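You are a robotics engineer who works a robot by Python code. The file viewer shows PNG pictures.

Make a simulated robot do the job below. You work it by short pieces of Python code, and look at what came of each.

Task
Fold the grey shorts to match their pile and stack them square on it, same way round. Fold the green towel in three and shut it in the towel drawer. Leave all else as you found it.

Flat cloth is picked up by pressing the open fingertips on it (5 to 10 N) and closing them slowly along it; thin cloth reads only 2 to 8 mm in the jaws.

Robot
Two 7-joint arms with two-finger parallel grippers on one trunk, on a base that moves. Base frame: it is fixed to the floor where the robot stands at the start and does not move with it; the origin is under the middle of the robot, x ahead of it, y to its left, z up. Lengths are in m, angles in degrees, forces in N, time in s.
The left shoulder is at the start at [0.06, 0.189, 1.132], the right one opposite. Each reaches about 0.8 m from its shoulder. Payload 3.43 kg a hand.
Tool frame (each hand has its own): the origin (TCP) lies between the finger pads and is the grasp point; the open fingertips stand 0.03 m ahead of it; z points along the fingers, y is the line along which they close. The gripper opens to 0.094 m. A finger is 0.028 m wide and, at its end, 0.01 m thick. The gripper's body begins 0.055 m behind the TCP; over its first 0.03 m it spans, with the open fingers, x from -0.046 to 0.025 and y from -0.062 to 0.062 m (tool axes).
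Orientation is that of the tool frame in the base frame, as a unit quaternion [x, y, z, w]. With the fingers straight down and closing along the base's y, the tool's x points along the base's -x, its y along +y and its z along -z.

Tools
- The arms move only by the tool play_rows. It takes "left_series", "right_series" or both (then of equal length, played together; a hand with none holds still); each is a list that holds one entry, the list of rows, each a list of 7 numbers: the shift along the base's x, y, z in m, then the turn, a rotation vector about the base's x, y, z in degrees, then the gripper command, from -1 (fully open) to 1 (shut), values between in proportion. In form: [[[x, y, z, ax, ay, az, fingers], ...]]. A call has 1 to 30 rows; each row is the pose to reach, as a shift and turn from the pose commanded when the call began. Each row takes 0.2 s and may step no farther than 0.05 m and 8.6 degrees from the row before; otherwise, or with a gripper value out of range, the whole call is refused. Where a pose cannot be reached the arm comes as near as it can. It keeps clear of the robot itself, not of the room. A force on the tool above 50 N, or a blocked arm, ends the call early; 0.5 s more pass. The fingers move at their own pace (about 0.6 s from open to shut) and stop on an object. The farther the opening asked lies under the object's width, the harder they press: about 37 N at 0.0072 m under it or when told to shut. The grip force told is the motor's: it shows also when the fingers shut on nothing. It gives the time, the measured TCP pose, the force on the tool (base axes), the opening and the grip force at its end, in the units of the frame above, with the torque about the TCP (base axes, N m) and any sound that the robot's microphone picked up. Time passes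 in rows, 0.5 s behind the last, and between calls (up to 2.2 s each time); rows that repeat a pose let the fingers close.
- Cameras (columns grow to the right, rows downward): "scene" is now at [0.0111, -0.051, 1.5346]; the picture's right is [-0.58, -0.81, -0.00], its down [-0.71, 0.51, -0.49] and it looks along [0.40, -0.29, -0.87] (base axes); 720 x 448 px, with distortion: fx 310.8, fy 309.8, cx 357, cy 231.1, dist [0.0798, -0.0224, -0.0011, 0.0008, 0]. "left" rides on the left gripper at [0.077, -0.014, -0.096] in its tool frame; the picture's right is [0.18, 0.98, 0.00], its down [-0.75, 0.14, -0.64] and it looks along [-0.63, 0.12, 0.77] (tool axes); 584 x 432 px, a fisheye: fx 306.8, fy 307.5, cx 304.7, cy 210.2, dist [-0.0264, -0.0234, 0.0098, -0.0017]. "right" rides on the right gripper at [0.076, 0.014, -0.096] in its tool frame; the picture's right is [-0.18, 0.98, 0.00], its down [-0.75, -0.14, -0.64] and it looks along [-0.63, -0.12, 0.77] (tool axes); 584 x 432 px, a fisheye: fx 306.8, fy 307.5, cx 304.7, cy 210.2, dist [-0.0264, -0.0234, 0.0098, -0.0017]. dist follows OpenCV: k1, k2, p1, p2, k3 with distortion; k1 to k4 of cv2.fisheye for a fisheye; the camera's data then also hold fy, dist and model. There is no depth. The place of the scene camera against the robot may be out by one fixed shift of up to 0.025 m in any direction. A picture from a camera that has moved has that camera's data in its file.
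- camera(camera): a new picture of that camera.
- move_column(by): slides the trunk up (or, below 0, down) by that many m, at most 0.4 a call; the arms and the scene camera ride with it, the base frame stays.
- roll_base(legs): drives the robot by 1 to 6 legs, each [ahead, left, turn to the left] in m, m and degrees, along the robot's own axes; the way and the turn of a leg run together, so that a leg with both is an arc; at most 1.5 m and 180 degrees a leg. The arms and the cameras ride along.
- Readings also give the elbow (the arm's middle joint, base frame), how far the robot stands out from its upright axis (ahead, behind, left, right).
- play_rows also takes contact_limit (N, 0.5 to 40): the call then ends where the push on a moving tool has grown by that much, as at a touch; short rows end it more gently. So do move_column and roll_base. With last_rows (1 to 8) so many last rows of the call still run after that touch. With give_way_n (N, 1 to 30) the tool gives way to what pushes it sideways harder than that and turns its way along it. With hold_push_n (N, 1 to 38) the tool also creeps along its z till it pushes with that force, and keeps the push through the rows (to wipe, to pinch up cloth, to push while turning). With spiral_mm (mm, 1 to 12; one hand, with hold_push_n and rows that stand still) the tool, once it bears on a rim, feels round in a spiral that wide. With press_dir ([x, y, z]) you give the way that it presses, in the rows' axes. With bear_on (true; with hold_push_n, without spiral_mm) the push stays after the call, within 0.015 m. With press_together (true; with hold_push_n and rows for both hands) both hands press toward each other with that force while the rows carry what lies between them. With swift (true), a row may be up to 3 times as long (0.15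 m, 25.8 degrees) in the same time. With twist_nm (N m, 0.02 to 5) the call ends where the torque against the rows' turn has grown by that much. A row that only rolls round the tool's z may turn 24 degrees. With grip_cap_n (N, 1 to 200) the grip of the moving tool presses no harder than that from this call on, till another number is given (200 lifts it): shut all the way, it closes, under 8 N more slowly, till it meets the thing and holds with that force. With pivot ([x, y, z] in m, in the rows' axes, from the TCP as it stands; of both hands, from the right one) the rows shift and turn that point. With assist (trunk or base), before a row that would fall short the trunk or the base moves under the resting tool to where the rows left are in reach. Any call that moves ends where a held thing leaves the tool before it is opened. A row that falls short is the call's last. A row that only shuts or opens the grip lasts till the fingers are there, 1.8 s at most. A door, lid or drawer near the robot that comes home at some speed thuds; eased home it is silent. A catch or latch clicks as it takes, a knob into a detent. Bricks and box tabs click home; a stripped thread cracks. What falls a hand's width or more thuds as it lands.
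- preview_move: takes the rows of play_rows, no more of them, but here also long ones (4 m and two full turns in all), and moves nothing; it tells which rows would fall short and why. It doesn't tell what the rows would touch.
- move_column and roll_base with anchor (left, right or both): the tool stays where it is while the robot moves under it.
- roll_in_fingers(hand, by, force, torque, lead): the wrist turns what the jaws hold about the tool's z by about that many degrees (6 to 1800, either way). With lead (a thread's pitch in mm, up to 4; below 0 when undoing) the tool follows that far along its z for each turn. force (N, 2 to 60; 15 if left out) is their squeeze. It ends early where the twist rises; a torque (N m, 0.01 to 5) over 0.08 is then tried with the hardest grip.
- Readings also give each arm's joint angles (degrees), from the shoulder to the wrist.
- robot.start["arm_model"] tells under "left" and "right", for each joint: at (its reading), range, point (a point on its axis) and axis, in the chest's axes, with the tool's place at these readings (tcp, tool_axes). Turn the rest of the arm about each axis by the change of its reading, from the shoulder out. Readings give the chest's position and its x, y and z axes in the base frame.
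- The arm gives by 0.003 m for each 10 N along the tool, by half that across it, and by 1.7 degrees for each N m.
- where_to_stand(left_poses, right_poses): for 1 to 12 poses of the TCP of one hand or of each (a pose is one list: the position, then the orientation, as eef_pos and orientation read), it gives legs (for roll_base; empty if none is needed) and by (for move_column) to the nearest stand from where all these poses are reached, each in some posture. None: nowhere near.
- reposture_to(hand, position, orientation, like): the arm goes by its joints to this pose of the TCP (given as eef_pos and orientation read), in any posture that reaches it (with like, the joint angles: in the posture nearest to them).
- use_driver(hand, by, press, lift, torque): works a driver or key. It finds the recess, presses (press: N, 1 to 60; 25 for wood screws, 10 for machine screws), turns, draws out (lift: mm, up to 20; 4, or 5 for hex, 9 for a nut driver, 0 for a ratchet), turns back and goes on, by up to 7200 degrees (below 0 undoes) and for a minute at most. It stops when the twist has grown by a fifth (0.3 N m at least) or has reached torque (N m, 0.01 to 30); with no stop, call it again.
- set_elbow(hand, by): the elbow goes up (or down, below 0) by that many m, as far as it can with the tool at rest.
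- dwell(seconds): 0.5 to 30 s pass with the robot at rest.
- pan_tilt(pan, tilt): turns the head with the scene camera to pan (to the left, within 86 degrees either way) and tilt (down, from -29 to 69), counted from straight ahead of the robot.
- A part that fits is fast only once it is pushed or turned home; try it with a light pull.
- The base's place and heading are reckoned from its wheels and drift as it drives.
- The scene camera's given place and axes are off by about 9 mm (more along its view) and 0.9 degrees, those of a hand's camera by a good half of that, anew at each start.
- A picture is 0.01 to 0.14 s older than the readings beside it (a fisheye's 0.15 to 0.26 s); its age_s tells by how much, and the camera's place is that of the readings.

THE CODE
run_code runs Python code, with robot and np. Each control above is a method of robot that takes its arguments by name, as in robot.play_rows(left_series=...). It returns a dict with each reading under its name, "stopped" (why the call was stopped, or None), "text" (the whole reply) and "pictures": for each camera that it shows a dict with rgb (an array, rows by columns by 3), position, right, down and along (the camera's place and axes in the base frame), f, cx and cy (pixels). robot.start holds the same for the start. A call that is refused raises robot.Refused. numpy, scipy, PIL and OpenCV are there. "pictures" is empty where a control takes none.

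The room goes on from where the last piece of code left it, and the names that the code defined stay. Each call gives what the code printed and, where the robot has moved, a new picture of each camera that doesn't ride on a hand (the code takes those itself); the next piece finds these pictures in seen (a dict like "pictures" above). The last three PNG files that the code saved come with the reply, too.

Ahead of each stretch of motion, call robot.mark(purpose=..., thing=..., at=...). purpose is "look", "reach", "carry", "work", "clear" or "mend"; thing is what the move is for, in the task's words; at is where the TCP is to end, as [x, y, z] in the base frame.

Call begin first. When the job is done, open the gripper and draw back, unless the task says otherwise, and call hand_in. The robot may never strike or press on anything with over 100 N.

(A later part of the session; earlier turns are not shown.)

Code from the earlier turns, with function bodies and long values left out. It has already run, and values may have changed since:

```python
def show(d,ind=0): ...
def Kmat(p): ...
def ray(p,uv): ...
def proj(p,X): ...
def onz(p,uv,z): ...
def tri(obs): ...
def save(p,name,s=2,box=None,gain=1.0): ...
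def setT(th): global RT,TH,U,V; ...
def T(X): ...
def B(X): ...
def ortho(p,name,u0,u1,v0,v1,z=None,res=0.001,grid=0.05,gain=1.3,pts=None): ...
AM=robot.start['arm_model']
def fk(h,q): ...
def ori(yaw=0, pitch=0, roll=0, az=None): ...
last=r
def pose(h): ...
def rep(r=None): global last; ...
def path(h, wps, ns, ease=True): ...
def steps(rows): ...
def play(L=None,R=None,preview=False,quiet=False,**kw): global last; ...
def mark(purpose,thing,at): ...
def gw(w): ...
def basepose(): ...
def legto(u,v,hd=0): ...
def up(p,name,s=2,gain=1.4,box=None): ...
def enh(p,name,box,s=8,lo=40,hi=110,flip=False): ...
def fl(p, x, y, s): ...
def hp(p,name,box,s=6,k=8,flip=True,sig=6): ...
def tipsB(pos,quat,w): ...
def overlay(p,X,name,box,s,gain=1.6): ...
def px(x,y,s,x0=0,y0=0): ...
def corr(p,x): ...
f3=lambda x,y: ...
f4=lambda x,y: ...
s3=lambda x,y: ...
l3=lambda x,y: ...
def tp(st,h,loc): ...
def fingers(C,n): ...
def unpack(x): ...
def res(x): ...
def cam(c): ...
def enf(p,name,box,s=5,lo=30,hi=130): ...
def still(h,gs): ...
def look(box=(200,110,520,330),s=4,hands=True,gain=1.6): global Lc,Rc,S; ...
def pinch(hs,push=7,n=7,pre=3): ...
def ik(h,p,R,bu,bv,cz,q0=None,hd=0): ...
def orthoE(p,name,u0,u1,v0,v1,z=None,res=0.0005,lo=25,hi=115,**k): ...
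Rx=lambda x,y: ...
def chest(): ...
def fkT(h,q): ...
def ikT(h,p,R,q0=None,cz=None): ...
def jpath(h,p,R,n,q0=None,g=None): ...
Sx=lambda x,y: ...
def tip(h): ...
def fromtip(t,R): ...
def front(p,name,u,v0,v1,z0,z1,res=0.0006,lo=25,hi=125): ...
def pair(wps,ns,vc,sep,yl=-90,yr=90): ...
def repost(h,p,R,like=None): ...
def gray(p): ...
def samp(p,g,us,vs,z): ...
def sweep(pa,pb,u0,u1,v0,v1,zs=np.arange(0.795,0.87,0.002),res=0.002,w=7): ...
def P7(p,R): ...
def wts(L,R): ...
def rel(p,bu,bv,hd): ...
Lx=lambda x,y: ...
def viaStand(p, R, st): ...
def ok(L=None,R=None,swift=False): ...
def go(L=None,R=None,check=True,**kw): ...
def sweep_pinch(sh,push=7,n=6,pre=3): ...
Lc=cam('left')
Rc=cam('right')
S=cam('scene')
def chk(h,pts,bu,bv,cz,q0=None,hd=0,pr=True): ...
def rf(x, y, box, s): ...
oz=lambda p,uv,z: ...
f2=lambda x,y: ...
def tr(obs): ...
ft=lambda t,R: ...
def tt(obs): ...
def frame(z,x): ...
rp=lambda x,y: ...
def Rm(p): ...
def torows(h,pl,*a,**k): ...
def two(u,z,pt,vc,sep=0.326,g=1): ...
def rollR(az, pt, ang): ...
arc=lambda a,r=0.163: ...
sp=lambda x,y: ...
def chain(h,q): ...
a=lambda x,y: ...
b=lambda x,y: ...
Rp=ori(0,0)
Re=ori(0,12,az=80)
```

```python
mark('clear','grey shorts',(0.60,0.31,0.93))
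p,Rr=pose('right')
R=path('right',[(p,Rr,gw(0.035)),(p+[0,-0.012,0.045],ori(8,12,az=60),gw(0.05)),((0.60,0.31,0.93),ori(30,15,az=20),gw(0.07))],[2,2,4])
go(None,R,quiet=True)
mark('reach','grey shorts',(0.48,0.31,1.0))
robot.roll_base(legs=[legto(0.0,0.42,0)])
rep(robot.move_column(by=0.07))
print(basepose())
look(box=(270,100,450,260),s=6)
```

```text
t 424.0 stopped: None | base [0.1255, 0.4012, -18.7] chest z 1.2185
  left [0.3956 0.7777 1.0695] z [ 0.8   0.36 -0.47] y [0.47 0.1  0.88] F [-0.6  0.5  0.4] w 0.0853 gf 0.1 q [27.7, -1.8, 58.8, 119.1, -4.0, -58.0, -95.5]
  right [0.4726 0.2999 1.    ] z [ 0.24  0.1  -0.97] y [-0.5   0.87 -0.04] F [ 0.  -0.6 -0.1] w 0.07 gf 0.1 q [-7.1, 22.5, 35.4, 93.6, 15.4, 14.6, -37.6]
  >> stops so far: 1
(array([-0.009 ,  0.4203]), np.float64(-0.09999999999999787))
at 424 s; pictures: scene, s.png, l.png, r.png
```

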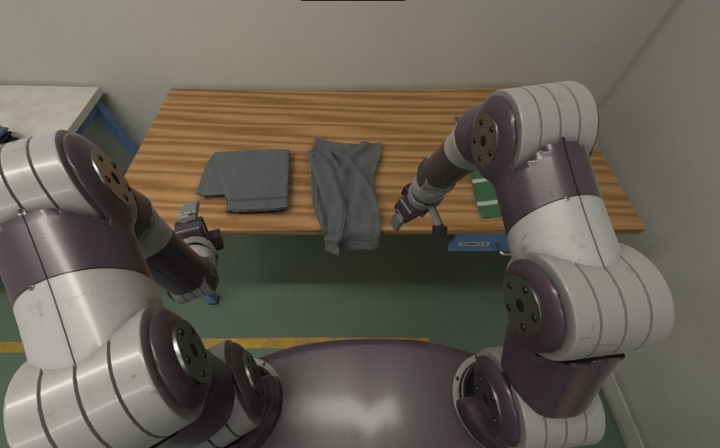

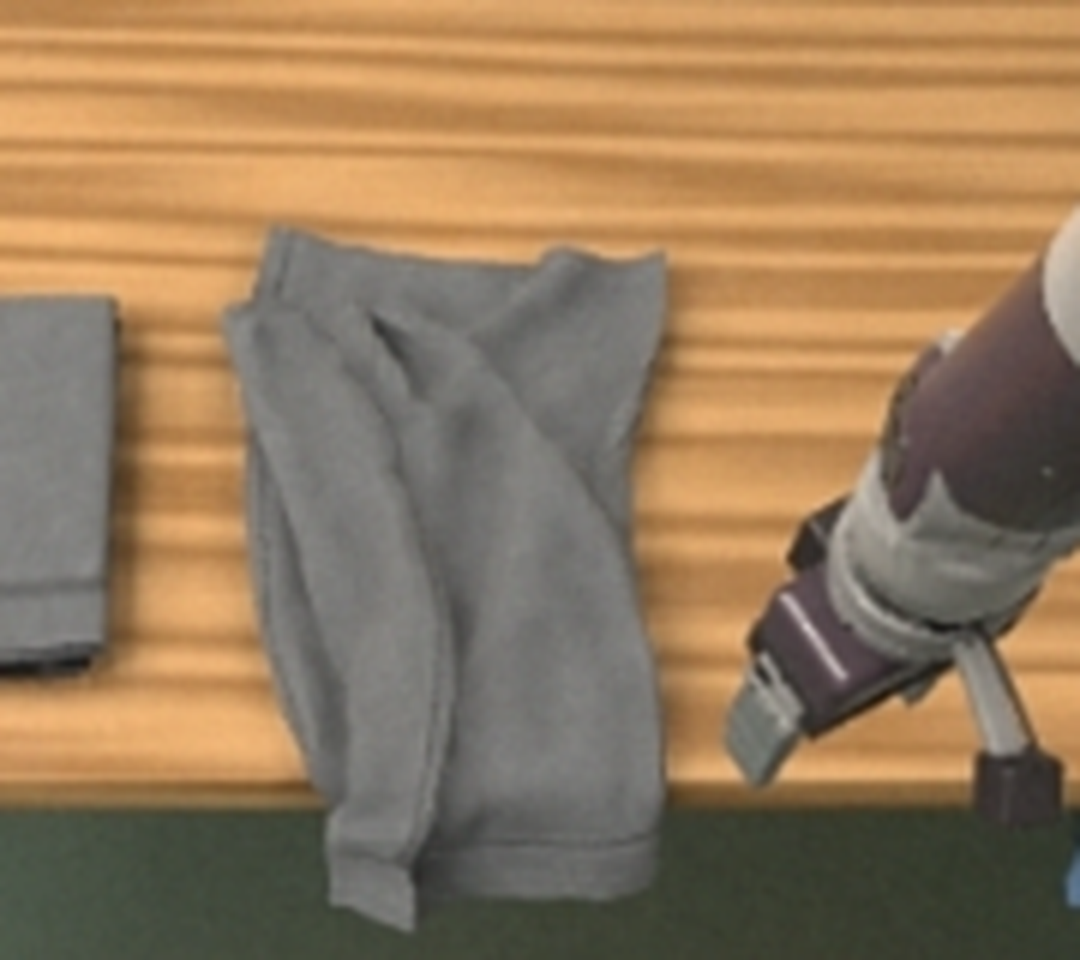

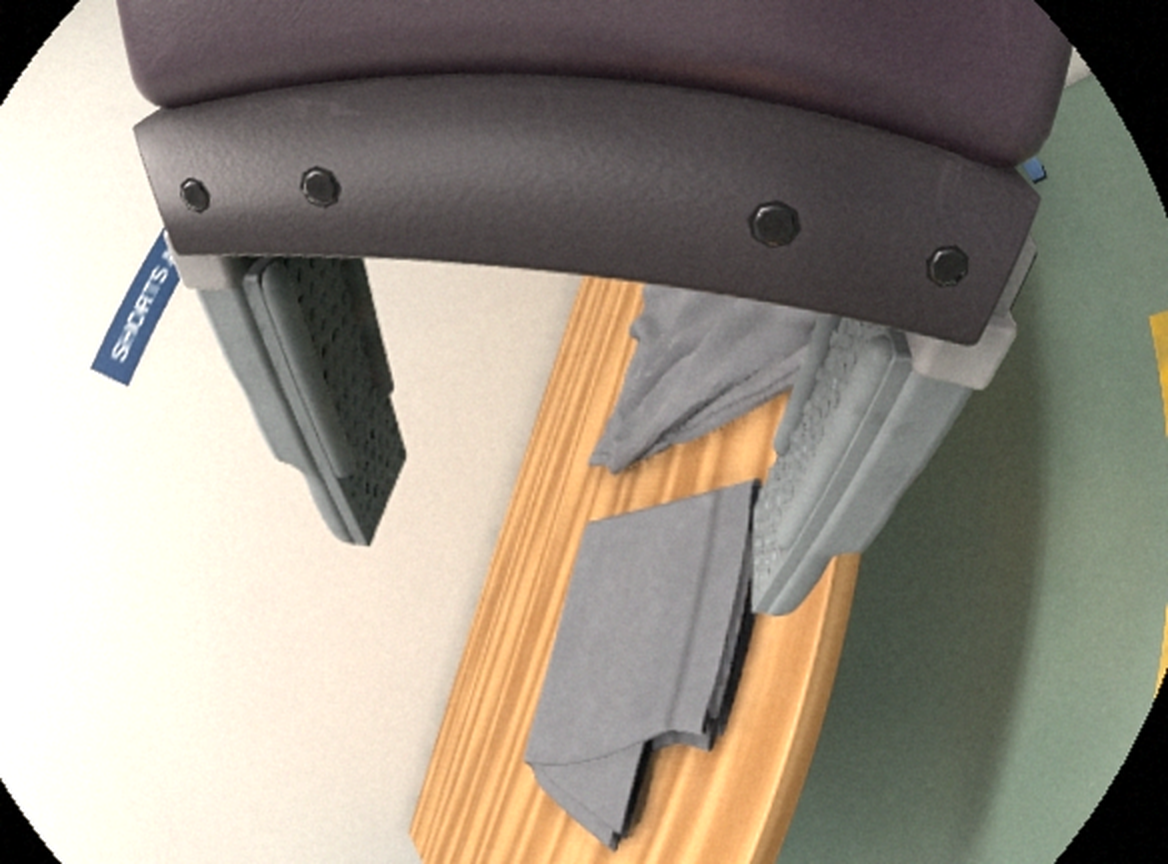

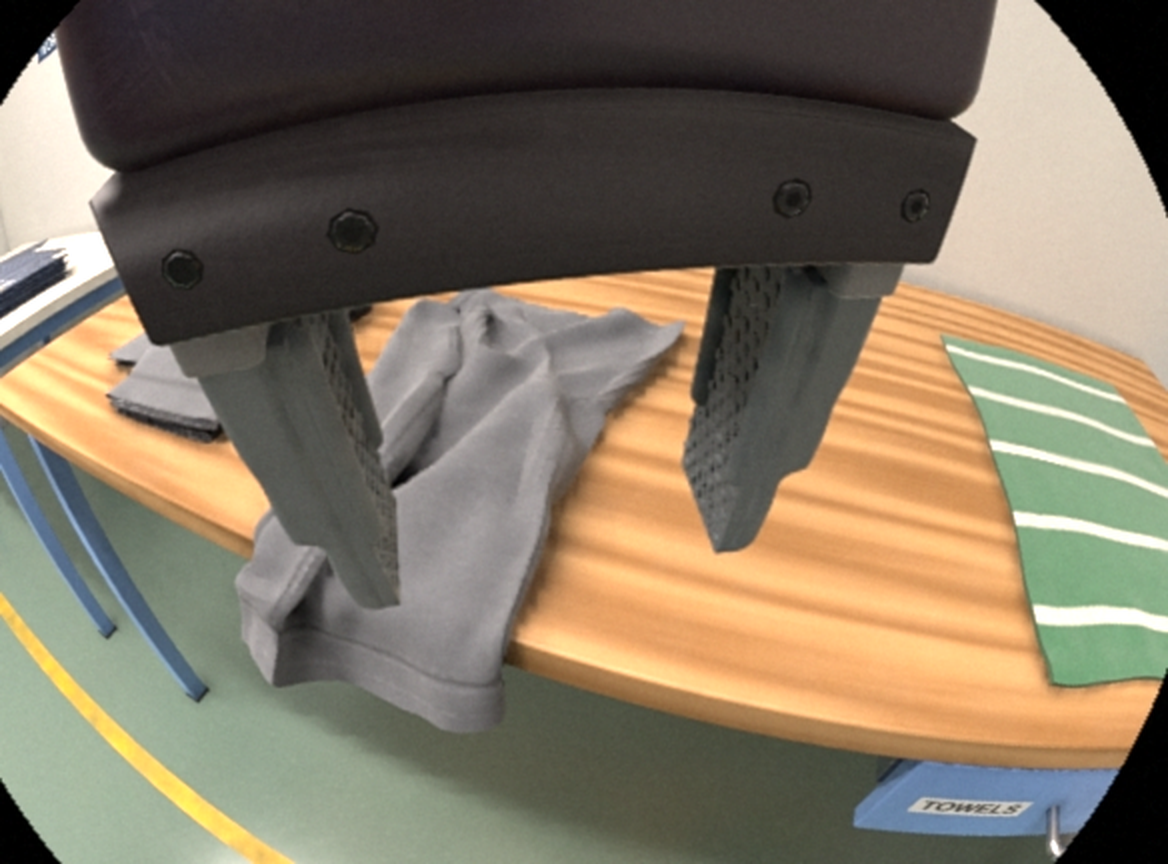

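```python
a=lambda x,y:(270+x/6-0.5,100+y/6-0.5)
for n,p,q in (('flap corner',a(415,930),f2(274,686)),('fold end low',a(655,888),f2(497,722)),('fold end seam',a(658,832),f2(500,680)),('flap band in',a(412,868),f2(277,632)),('curl',a(330,850),f2(236,585))):
    print(n,tt([(S,p),(Rc,q)]))
Sa=S;Rca=Rc
RL=ori(-90-14,85,az=-14);RR=ori(90+12,85,az=12)
L=path('left',[((0.40,0.64,0.90),ori(-92,74,az=6),-1),((0.42,0.50,0.775),RL,-1)],[7,7])
R=path('right',[((0.46,0.31,0.95),ori(55,42,az=8),-1),((0.42,0.33,0.79),RR,-1)],[6,8])
print(ok(L,R))
q=None
for w in R[::2]:
    q,e=ik('right',w[0],w[1],-0.009,0.42,1.2185,q0=q);print(q.round(),round(e,1))
```

```text
flap corner (array([0.489, 0.493, 0.761]), [0.0009, 0.0009])
fold end low (array([0.533, 0.362, 0.734]), [0.0044, 0.0044])
fold end seam (array([0.544, 0.361, 0.774]), [0.0021, 0.0021])
flap band in (array([0.512, 0.493, 0.79 ]), [0.0003, 0.0003])
curl (array([0.522, 0.537, 0.798]), [0.0023, 0.0023])
True
[ -8.  21.  39.  94.  16.   8. -42.] 0.0
[-10.  18.  47.  96.   4.  -9. -37.] 0.0
[-12.  19.  53.  97.   5. -27. -44.] 0.0
[-14.  24.  61.  95.   8. -46. -54.] 0.0
[-17.  34.  68.  86.  11. -66. -63.] 0.0
[-19.  51.  71.  72.  12. -83. -72.] 0.0
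[-19.  73.  67.  56.   9. -95. -82.] 0.0
at 424 s; pictures: scene
```

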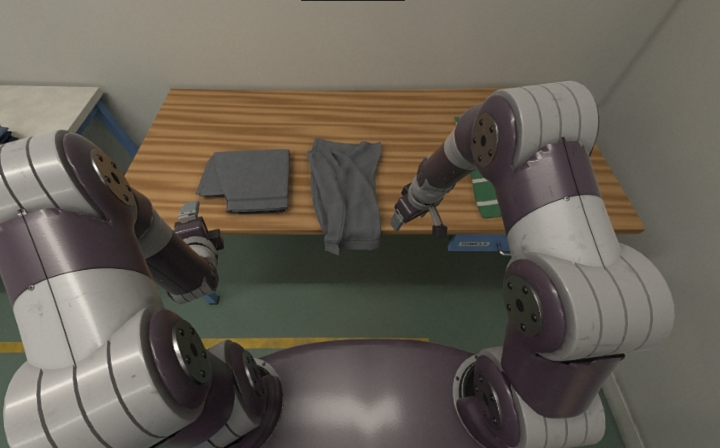

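```python
mark('reach','grey shorts',(0.43,0.42,0.77))
L=path('left',[((0.41,0.64,0.90),ori(-92,74,az=6),-1),((0.43,0.52,0.76),RL,-1)],[7,7])
R=path('right',[((0.46,0.31,0.95),ori(55,42,az=8),-1),((0.435,0.34,0.765),RR,-1)],[6,8])
go(L,R)
look(box=(270,130,450,300),s=6)
```

```text
t 427.9 stopped: None | base [0.1254, 0.4012, -18.7] chest z 1.2157
  left [0.4297 0.5206 0.7607] z [ 0.97 -0.24 -0.09] y [ 0.08 -0.02  1.  ] F [-0.2  0.3  0.6] w 0.0928 gf 0.0 q [-13.0, 92.2, 63.0, 34.4, -0.9, -94.8, -90.3]
  right [0.4348 0.3394 0.7657] z [ 0.97  0.21 -0.09] y [-0.09 -0.02 -1.  ] F [ 0.5 -0.   0.1] w 0.094 gf 0.1 q [-19.2, 89.0, 72.6, 22.2, 7.2, -88.7, -89.6]
  >> left joints allow a turn about the tool's z of: [80.0, -260.0]
  >> right joints allow a turn about the tool's z of: [260.0, -80.0]
  >> stops so far: 1
at 428 s; pictures: scene, s.png, l.png, r.png
```

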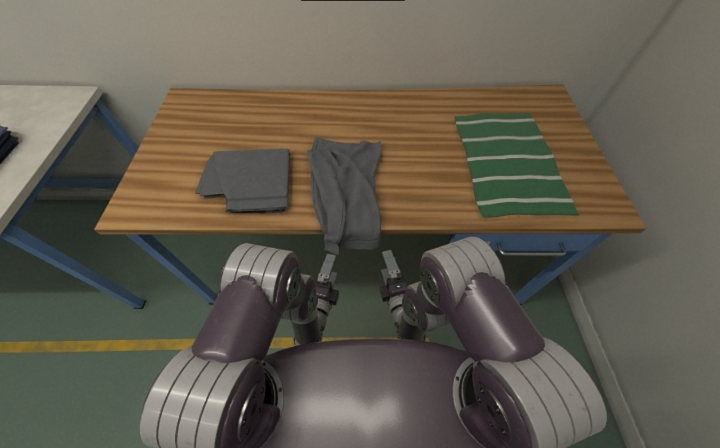

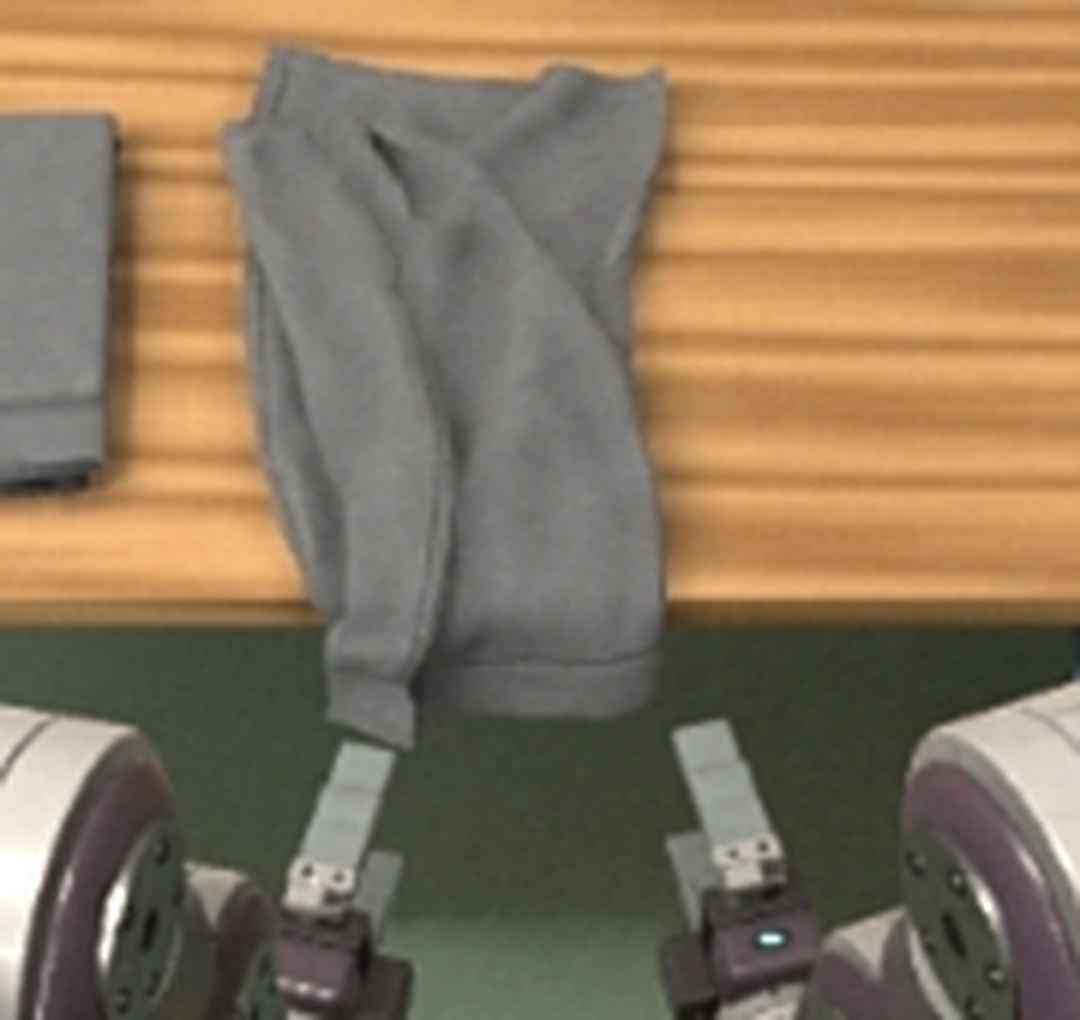

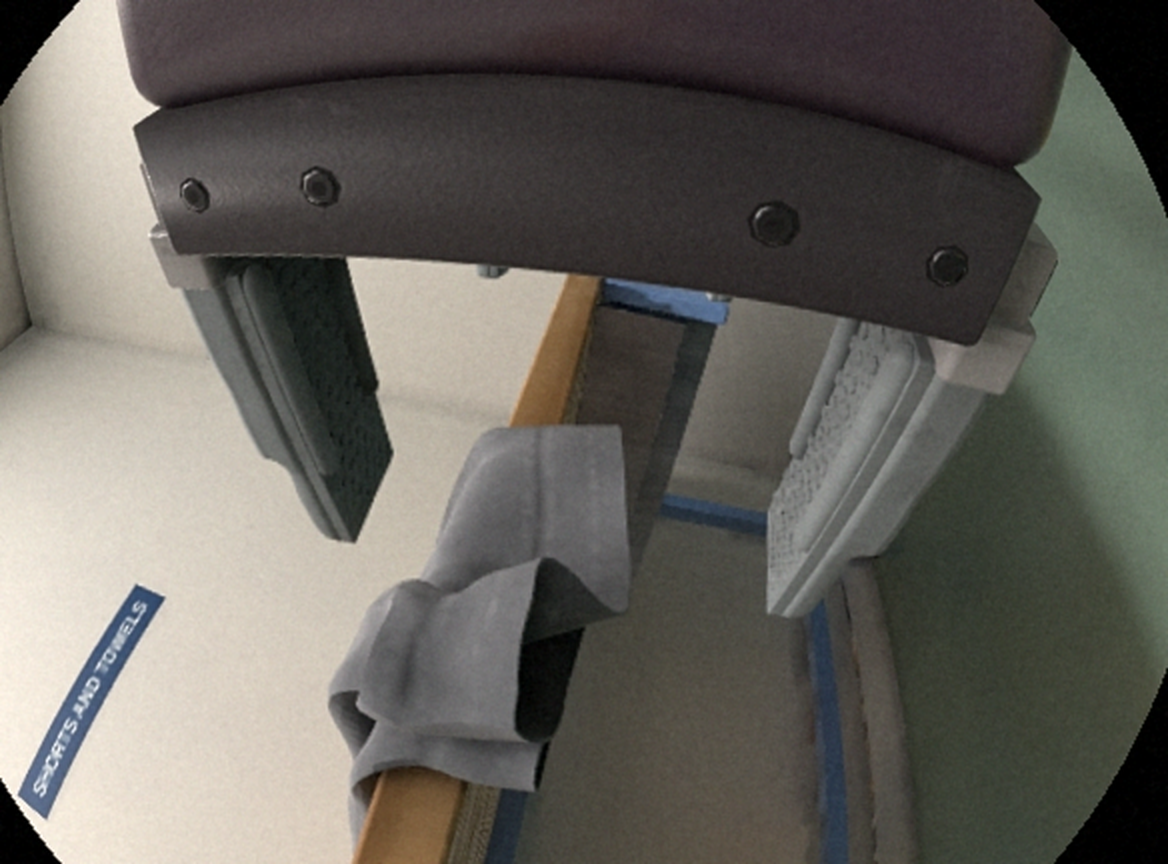

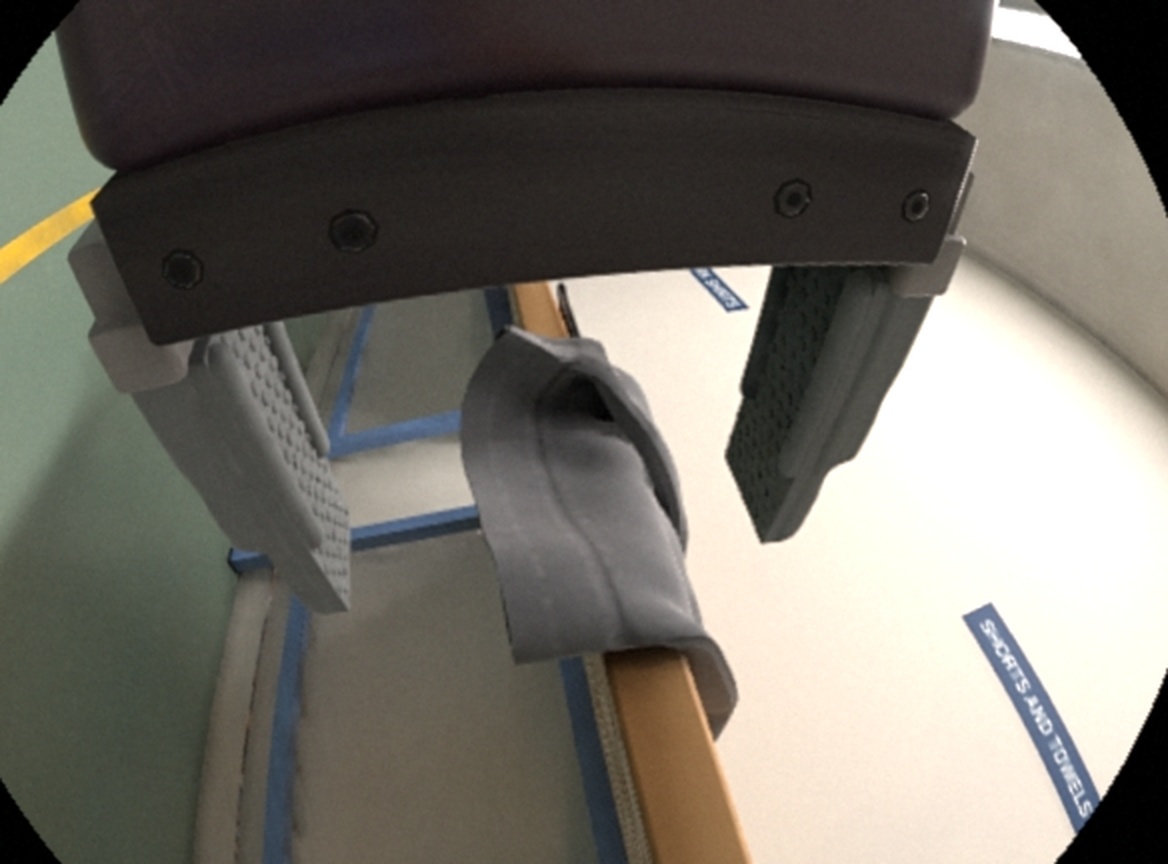

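```python
a=lambda x,y:(270+x/6-0.5,130+y/6-0.5)
print('fold low',tt([(Lc,f2(620,427)),(Rc,f2(515,662))]))
print('fold seam',tt([(Lc,f2(537,428)),(Rc,f2(617,645))]),tt([(Lc,f2(537,428)),(Rc,f2(617,645)),(S,a(658,650))]))
print('flap tip',tt([(Lc,f2(540,560)),(Rc,f2(508,325)),(S,a(412,747))]))
print('curl',tt([(Lc,f2(522,735)),(S,a(330,716))]))
def onu(p,uv,u):
    d=rf(p,uv) if False else None
from numpy.linalg import norm
def ray_u(p,uv,u):
    A=np.array(oz(p,uv,0.0));Bq=np.array(oz(p,uv,2.0));s=(u-A[0])/(Bq[0]-A[0]);return (A+s*(Bq-A)).round(3)
for n,p,uv in (('lower corner',Lc,f2(537,790)),('band low',Lc,f2(625,610)),('table top',Lc,f2(370,810)),('table under',Lc,f2(458,800)),('table top R',Rc,f2(700,700)),('table under R',Rc,f2(618,700))):
    print(n,[ray_u(p,uv,u).tolist() for u in (0.535,0.555)])
front(Lc,'fl.png',0.535,0.32,0.60,0.70,0.86,res=0.0003,lo=30,hi=190)
front(Rc,'fr.png',0.535,0.32,0.60,0.70,0.86,res=0.0003,lo=30,hi=190)
enh(Lc,'e.png',(250,20,430,240),5,20,170,flip=True)
```

```text
fold low (array([0.533, 0.356, 0.742]), [0.0, 0.0])
fold seam (array([0.542, 0.36 , 0.78 ]), [0.0032, 0.0032]) (array([0.54 , 0.36 , 0.779]), [0.0039, 0.0031, 0.0022])
flap tip (array([0.487, 0.495, 0.763]), [0.0004, 0.0021, 0.002])
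curl (array([0.512, 0.539, 0.758]), [0.0002, 0.0002])
lower corner [[0.535, 0.546, 0.75], [0.555, 0.539, 0.749]]
band low [[0.535, 0.47, 0.731], [0.555, 0.454, 0.728]]
table top [[0.535, 0.567, 0.796], [0.555, 0.562, 0.8]]
table under [[0.535, 0.555, 0.772], [0.555, 0.549, 0.774]]
table top R [[0.535, 0.328, 0.797], [0.555, 0.337, 0.801]]
table under R [[0.535, 0.335, 0.772], [0.555, 0.344, 0.774]]
at 428 s; pictures: fl.png, fr.png, e.png
```

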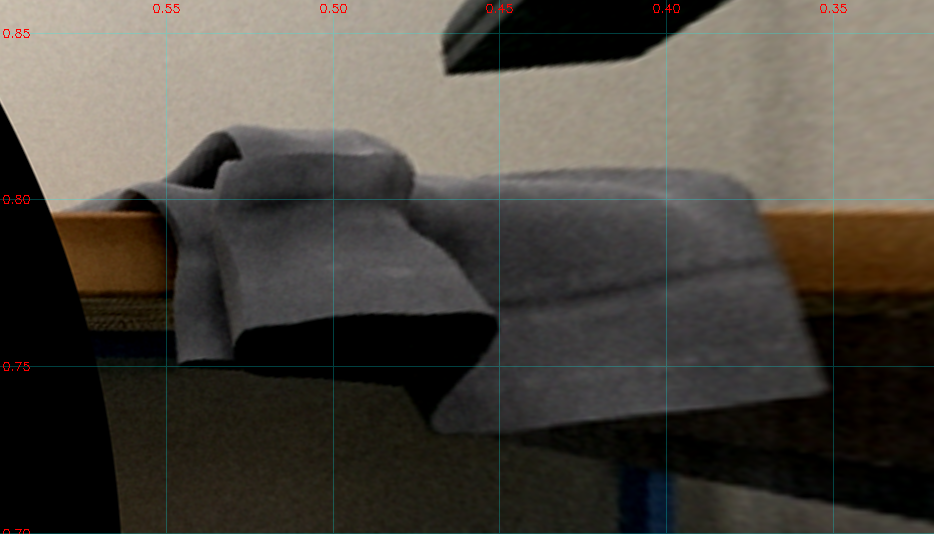

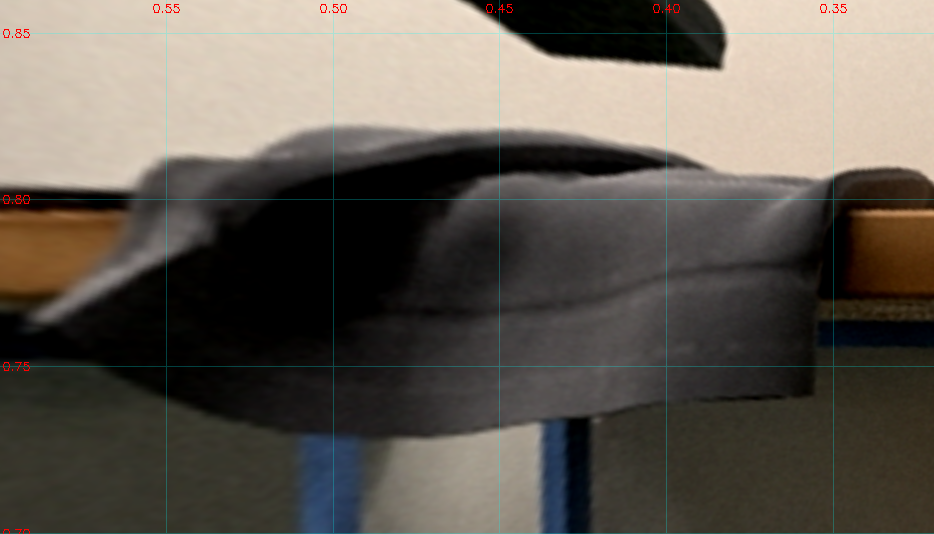

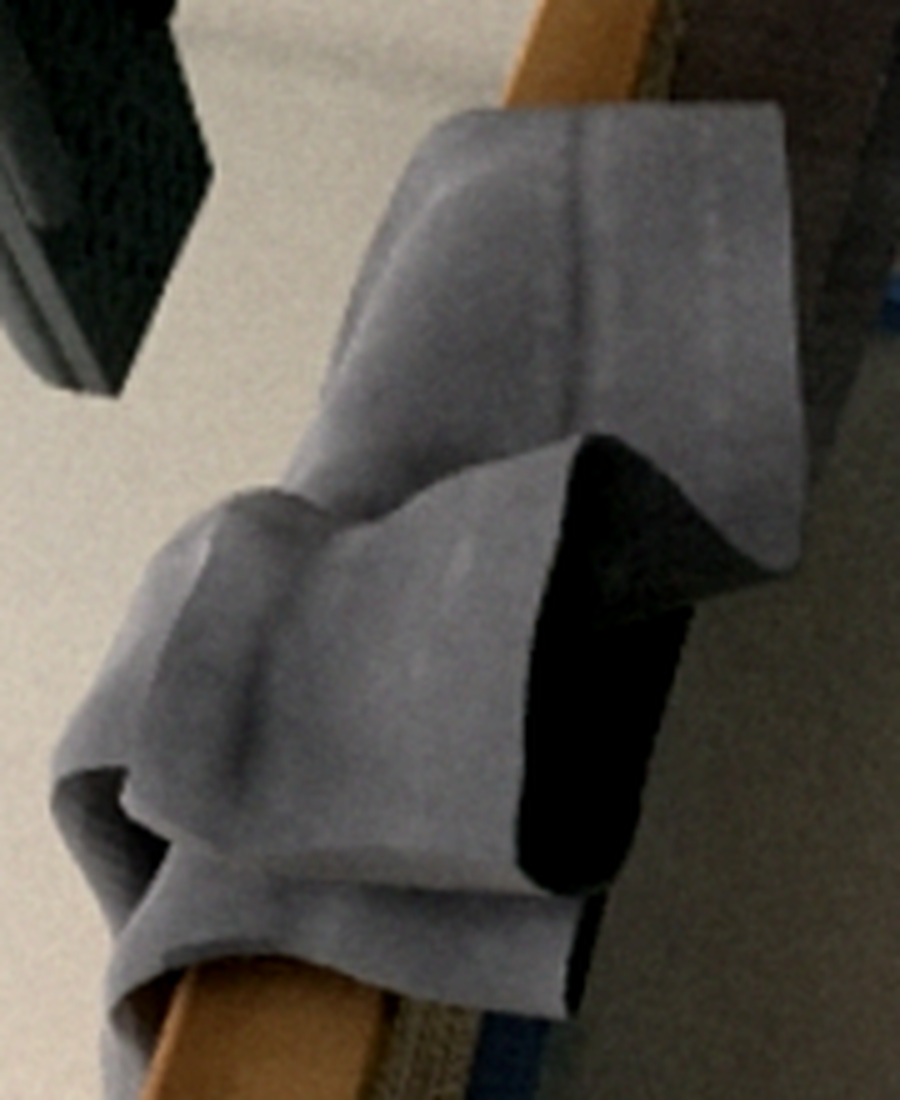

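```python
def lowtip(h,u,v,z,pitch,az,w):
    R=ori((-90 if h=='left' else 90)+az,pitch,az=az);M=R.as_matrix();upv=M[:,1]*np.sign(M[2,1])
    return (np.array([u,v,z])-0.03*M[:,2]+w/2*upv,R,gw(w))
def scoop(h,v,az):
    return [lowtip(h,0.50,v-0.07*np.tan(np.radians(az))*0.5,0.711,105,az,0.094),lowtip(h,0.575,v,0.737,107,az,0.094),lowtip(h,0.561,v,0.762,106,az,0.094),lowtip(h,0.544,v,0.776,102,az,0.088),lowtip(h,0.538,v,0.802,92,az,0.07)]
ns=[4,4,2,2,2]
L=path('left',scoop('left',0.485,-14),ns);R=path('right',scoop('right',0.392,12),ns)
for h,P in (('left',L),('right',R)):
    q=None
    for w in P[3::2]:
        q,e=ik(h,w[0],w[1],-0.009,0.42,1.2157,q0=q);c=chain(h,q);print(h,w[0].round(3),q.round(),round(e,1),c[3].round(2),c[5].round(2))
print(ok(L,R))
```

```text
left [0.46  0.504 0.749] [-15. 128.  29.  16.   1. -98. -90.] 0.0 [ 0.21  0.15 -0.26] [ 0.28  0.13 -0.52]
left [0.502 0.498 0.757] [-14. 134.  17.  15.  -0. -91. -90.] 0.0 [ 0.22  0.15 -0.26] [ 0.32  0.13 -0.52]
left [0.534 0.495 0.773] [-13. 134.  11.  14.  -1. -87. -90.] 0.0 [ 0.23  0.15 -0.26] [ 0.35  0.12 -0.5 ]
left [0.52  0.495 0.799] [-13. 114.  30.  28.  -1. -97. -90.] 0.0 [ 0.26  0.14 -0.21] [ 0.34  0.12 -0.47]
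left [0.507 0.494 0.813] [ -14.  101.   40.   38.    0. -100.  -90.] 0.0 [ 0.28  0.13 -0.18] [ 0.32  0.12 -0.45]
left [0.508 0.493 0.836] [-15.  84.  47.  53.   1. -96. -90.] 0.0 [ 0.3   0.13 -0.11] [ 0.32  0.12 -0.39]
right [0.46  0.376 0.749] [-25. 131.  27.  11.  13. -93. -93.] 0.0 [ 0.19 -0.12 -0.26] [ 0.28 -0.09 -0.52]
right [0.501 0.381 0.757] [-23. 139.  10.  12.  10. -87. -93.] 0.0 [ 0.2  -0.13 -0.27] [ 0.32 -0.08 -0.52]
right [0.533 0.383 0.773] [-21. 142.  -0.  14.   8. -83. -94.] 0.0 [ 0.22 -0.13 -0.27] [ 0.35 -0.08 -0.5 ]
right [0.52  0.383 0.799] [-22. 117.  21.  33.   9. -97. -91.] 0.0 [ 0.27 -0.11 -0.21] [ 0.34 -0.08 -0.47]
right [0.506 0.384 0.813] [ -23.  105.   30.   44.   11. -101.  -90.] 0.0 [ 0.28 -0.09 -0.18] [ 0.32 -0.08 -0.45]
right [0.507 0.386 0.836] [-23.  89.  36.  60.  11. -97. -89.] 0.0 [ 0.31 -0.08 -0.11] [ 0.32 -0.08 -0.39]
NOT OK [(np.float64(0.0255), np.float64(5.0)), (np.float64(0.0255), np.float64(5.06))] left hand would fall short: row 3, 4, 5, 6, 7, 8, 9 (row 3: the arm would meet the robot's body; short by 0.006 m and 3.0 degrees; another posture of the arm reaches the last pose; with assist the robot looks for a place from which the rows are in reach)
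right hand would fall short: row 3, 4, 5, 6, 7, 8, 9, 10 (row 3: the arm would meet the robot's body; short by 0.015 m and 6.0 degrees; another posture of the arm reaches the last pose; with assist the robot looks for a place from which the rows are in reach)
False
at 428 s; pictures: scene
```

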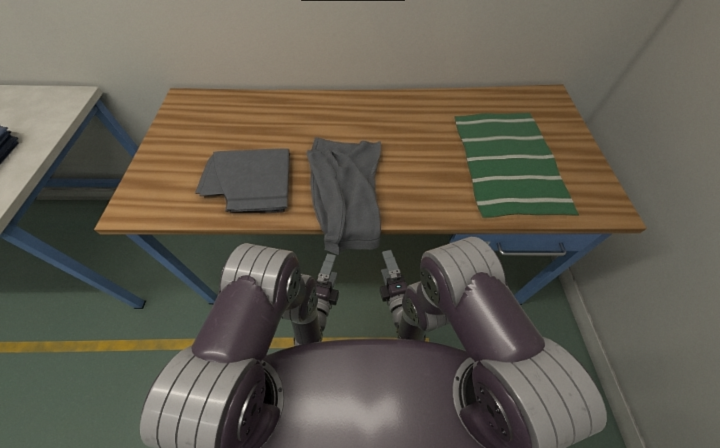

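```python
def scoop(h,v,az,pt=103):
    return [lowtip(h,0.505,v-0.07*np.tan(np.radians(az))*0.5,0.716,pt-3,az,0.094),lowtip(h,0.575,v,0.736,pt,az,0.094),lowtip(h,0.561,v,0.762,pt,az,0.094),lowtip(h,0.544,v,0.776,pt-5,az,0.088),lowtip(h,0.538,v,0.802,90,az,0.07)]
for cz in (1.16,1.14):
  for h,v,az in (('left',0.485,-14),('right',0.392,12)):
    q=None
    for w in scoop(h,v,az):
        q,e=ik(h,w[0],w[1],-0.009,0.42,cz,q0=q);c=chain(h,q);print(cz,h,w[0].round(3),q.round(),round(e,1),c[3].round(2),c[5].round(2))
```

```text
1.16 left [0.468 0.503 0.757] [ -15.   94.   59.   29.    1. -101.  -90.] 0.0 [ 0.25  0.14 -0.17] [ 0.28  0.13 -0.44]
1.16 left [0.536 0.495 0.775] [-13.  98.  48.  24.  -1. -93. -90.] 0.0 [ 0.27  0.14 -0.17] [ 0.35  0.12 -0.43]
1.16 left [0.522 0.495 0.801] [-13.  87.  57.  31.  -1. -97. -90.] 0.0 [ 0.28  0.14 -0.14] [ 0.34  0.12 -0.4 ]
1.16 left [0.509 0.494 0.815] [-14.  76.  64.  39.   0. -97. -90.] 0.0 [ 0.28  0.13 -0.1 ] [ 0.32  0.12 -0.37]
1.16 left [0.509 0.492 0.837] [-15.  61.  69.  51.   1. -91. -90.] 0.0 [ 0.29  0.13 -0.05] [ 0.32  0.12 -0.32]
1.16 right [0.468 0.377 0.757] [-25.  95.  64.  16.  13. -95. -91.] 0.0 [ 0.22 -0.11 -0.17] [ 0.28 -0.09 -0.44]
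1.16 right [0.536 0.384 0.775] [-21.  99.  52.  13.   9. -87. -92.] 0.0 [ 0.25 -0.12 -0.18] [ 0.35 -0.08 -0.43]
1.16 right [0.522 0.384 0.801] [-22.  88.  63.  17.   9. -91. -92.] 0.0 [ 0.25 -0.11 -0.15] [ 0.34 -0.08 -0.41]
1.16 right [0.509 0.385 0.815] [-23.  75.  72.  25.  11. -90. -91.] 0.0 [ 0.25 -0.11 -0.11] [ 0.32 -0.08 -0.37]
1.16 right [0.509 0.386 0.837] [-23.  59.  79.  36.  11. -84. -91.] 0.0 [ 0.26 -0.1  -0.06] [ 0.32 -0.08 -0.32]
1.14 left [0.468 0.503 0.757] [ -15.   87.   63.   32.    1. -102.  -90.] 0.0 [ 0.26  0.14 -0.15] [ 0.28  0.13 -0.42]
1.14 left [0.536 0.495 0.775] [-13.  90.  53.  28.  -1. -94. -90.] 0.0 [ 0.28  0.14 -0.15] [ 0.35  0.12 -0.41]
1.14 left [0.522 0.495 0.801] [-13.  80.  61.  34.  -1. -98. -90.] 0.0 [ 0.28  0.14 -0.12] [ 0.34  0.12 -0.38]
1.14 left [0.509 0.494 0.815] [-14.  70.  67.  43.   0. -97. -90.] 0.0 [ 0.28  0.13 -0.08] [ 0.32  0.12 -0.35]
1.14 left [0.509 0.492 0.837] [-15.  56.  71.  54.   1. -91. -90.] 0.0 [ 0.29  0.13 -0.03] [ 0.32  0.12 -0.3 ]
1.14 right [0.468 0.377 0.757] [-25.  87.  70.  18.  13. -96. -91.] 0.0 [ 0.23 -0.11 -0.15] [ 0.28 -0.09 -0.42]
1.14 right [0.536 0.384 0.775] [-21.  92.  59.  15.   9. -88. -92.] 0.0 [ 0.25 -0.11 -0.16] [ 0.35 -0.08 -0.41]
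1.14 right [0.522 0.384 0.801] [-22.  81.  68.  20.   9. -91. -92.] 0.0 [ 0.25 -0.11 -0.13] [ 0.34 -0.08 -0.39]
1.14 right [0.509 0.385 0.815] [-23.  68.  77.  27.  11. -90. -91.] 0.0 [ 0.25 -0.11 -0.09] [ 0.32 -0.08 -0.35]
1.14 right [0.509 0.386 0.837] [-23.  52.  83.  38.  11. -83. -91.] 0.0 [ 0.25 -0.1  -0.04] [ 0.32 -0.08 -0.3 ]
at 428 s; pictures: none, as the robot has not moved
```

```python
mark('reach','grey shorts',(0.508,0.44,0.835))
rep(robot.move_column(by=-0.06,anchor='both'))
L=path('left',scoop('left',0.485,-14),ns);R=path('right',scoop('right',0.392,12),ns)
print(ok(L,R))
```

```text
t 429.8 stopped: None | base [0.1255, 0.4012, -18.7] chest z 1.21
  left [0.43   0.5211 0.7617] z [ 0.97 -0.24 -0.09] y [ 0.08 -0.02  1.  ] F [-0.6  0.4  0.6] w 0.0928 gf 0.1 q [-12.9, 90.2, 63.3, 37.0, -0.9, -95.7, -90.4]
  right [0.435  0.3393 0.7662] z [ 0.97  0.21 -0.09] y [-0.09 -0.02 -1.  ] F [ 0.6 -0.1  0.2] w 0.094 gf 0.0 q [-19.2, 87.3, 68.9, 30.7, 7.1, -91.7, -89.2]
  >> right hand out of reach, approached as far as the arm can: row 1
  >> stops so far: 1
NOT OK [(np.float64(0.0231), np.float64(4.0)), (np.float64(0.0231), np.float64(4.0))] left hand would fall short: row 5, 6, 7, 8 (row 5: the arm would meet the robot's body; short by 0.008 m and 0.0 degrees; another posture of the arm reaches the last pose; with assist the robot looks for a place from which the rows are in reach)
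right hand would fall short: row 4, 5, 6, 7, 8, 9 (row 4: the arm would meet the robot's body; short by 0.009 m and 3.0 degrees; another posture of the arm reaches the last pose; with assist the robot looks for a place from which the rows are in reach)
False
at 430 s; pictures: scene
```

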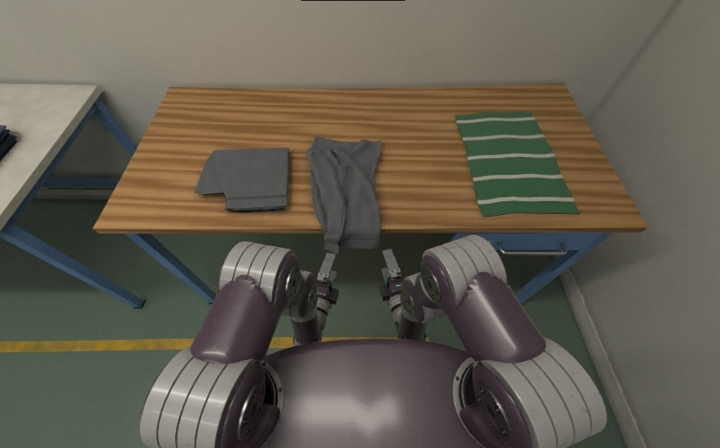

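```python
def scoopP(h,v,az,dz=0,pt=103):
    return [(w[0]+[0,0,dz],w[1],w[2]) for w in scoop(h,v,az,pt)]
for dz in (0.04,0.06,0.08):
    print(dz)
    L=path('left',scoopP('left',0.485,-14,dz),ns);R=path('right',scoopP('right',0.392,12,dz),ns)
    print(ok(L,R))
```

```text
0.04
True
0.06
True
0.08
True
at 430 s; pictures: scene
```

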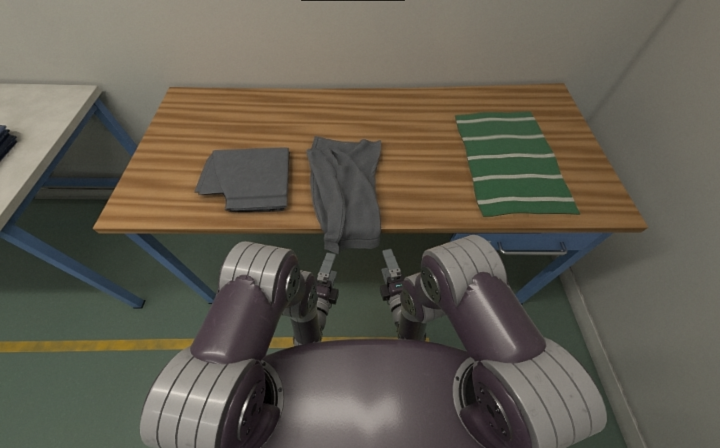

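```python
mark('reach','grey shorts',(0.508,0.44,0.835))
rep(robot.move_column(by=-0.05))
L=path('left',scoop('left',0.485,-14),ns);R=path('right',scoop('right',0.392,12),ns)
go(L,R)
look(box=(270,130,450,300),s=6)
```

```text
t 431.0 stopped: None | base [0.1255, 0.4012, -18.7] chest z 1.1623
  left [0.4296 0.5209 0.7119] z [ 0.97 -0.24 -0.09] y [ 0.08 -0.02  1.  ] F [-0.7  0.4  0.3] w 0.0928 gf 0.1 q [-12.9, 90.9, 62.8, 36.8, -1.0, -95.7, -90.4]
  right [0.4346 0.3393 0.7165] z [ 0.97  0.21 -0.09] y [-0.09 -0.02 -1.  ] F [ 0.6 -0.2  0. ] w 0.094 gf 0.0 q [-19.2, 88.0, 68.3, 30.6, 7.2, -91.7, -89.2]
  >> stops so far: 1
t 435.1 stopped: None | base [0.1255, 0.4012, -18.7] chest z 1.1623
  left [0.5088 0.4926 0.8366] z [ 0.97 -0.24  0.  ] y [-0.  0.  1.] F [-0.7  0.2  0.2] w 0.07 gf 0.7 q [-15.0, 61.5, 69.2, 50.7, 0.9, -91.5, -89.9]
  right [0.5079 0.3863 0.8368] z [ 0.98  0.21 -0.  ] y [-0. -0. -1.] F [ 0.5 -0.3 -0.3] w 0.07 gf 0.1 q [-23.5, 60.0, 74.3, 42.6, 11.5, -86.9, -90.7]
  >> left joints allow a turn about the tool's z of: [80.0, -260.0]
  >> right joints allow a turn about the tool's z of: [260.0, -80.0]
  >> stops so far: 1
at 435 s; pictures: scene, s.png, l.png, r.png
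```

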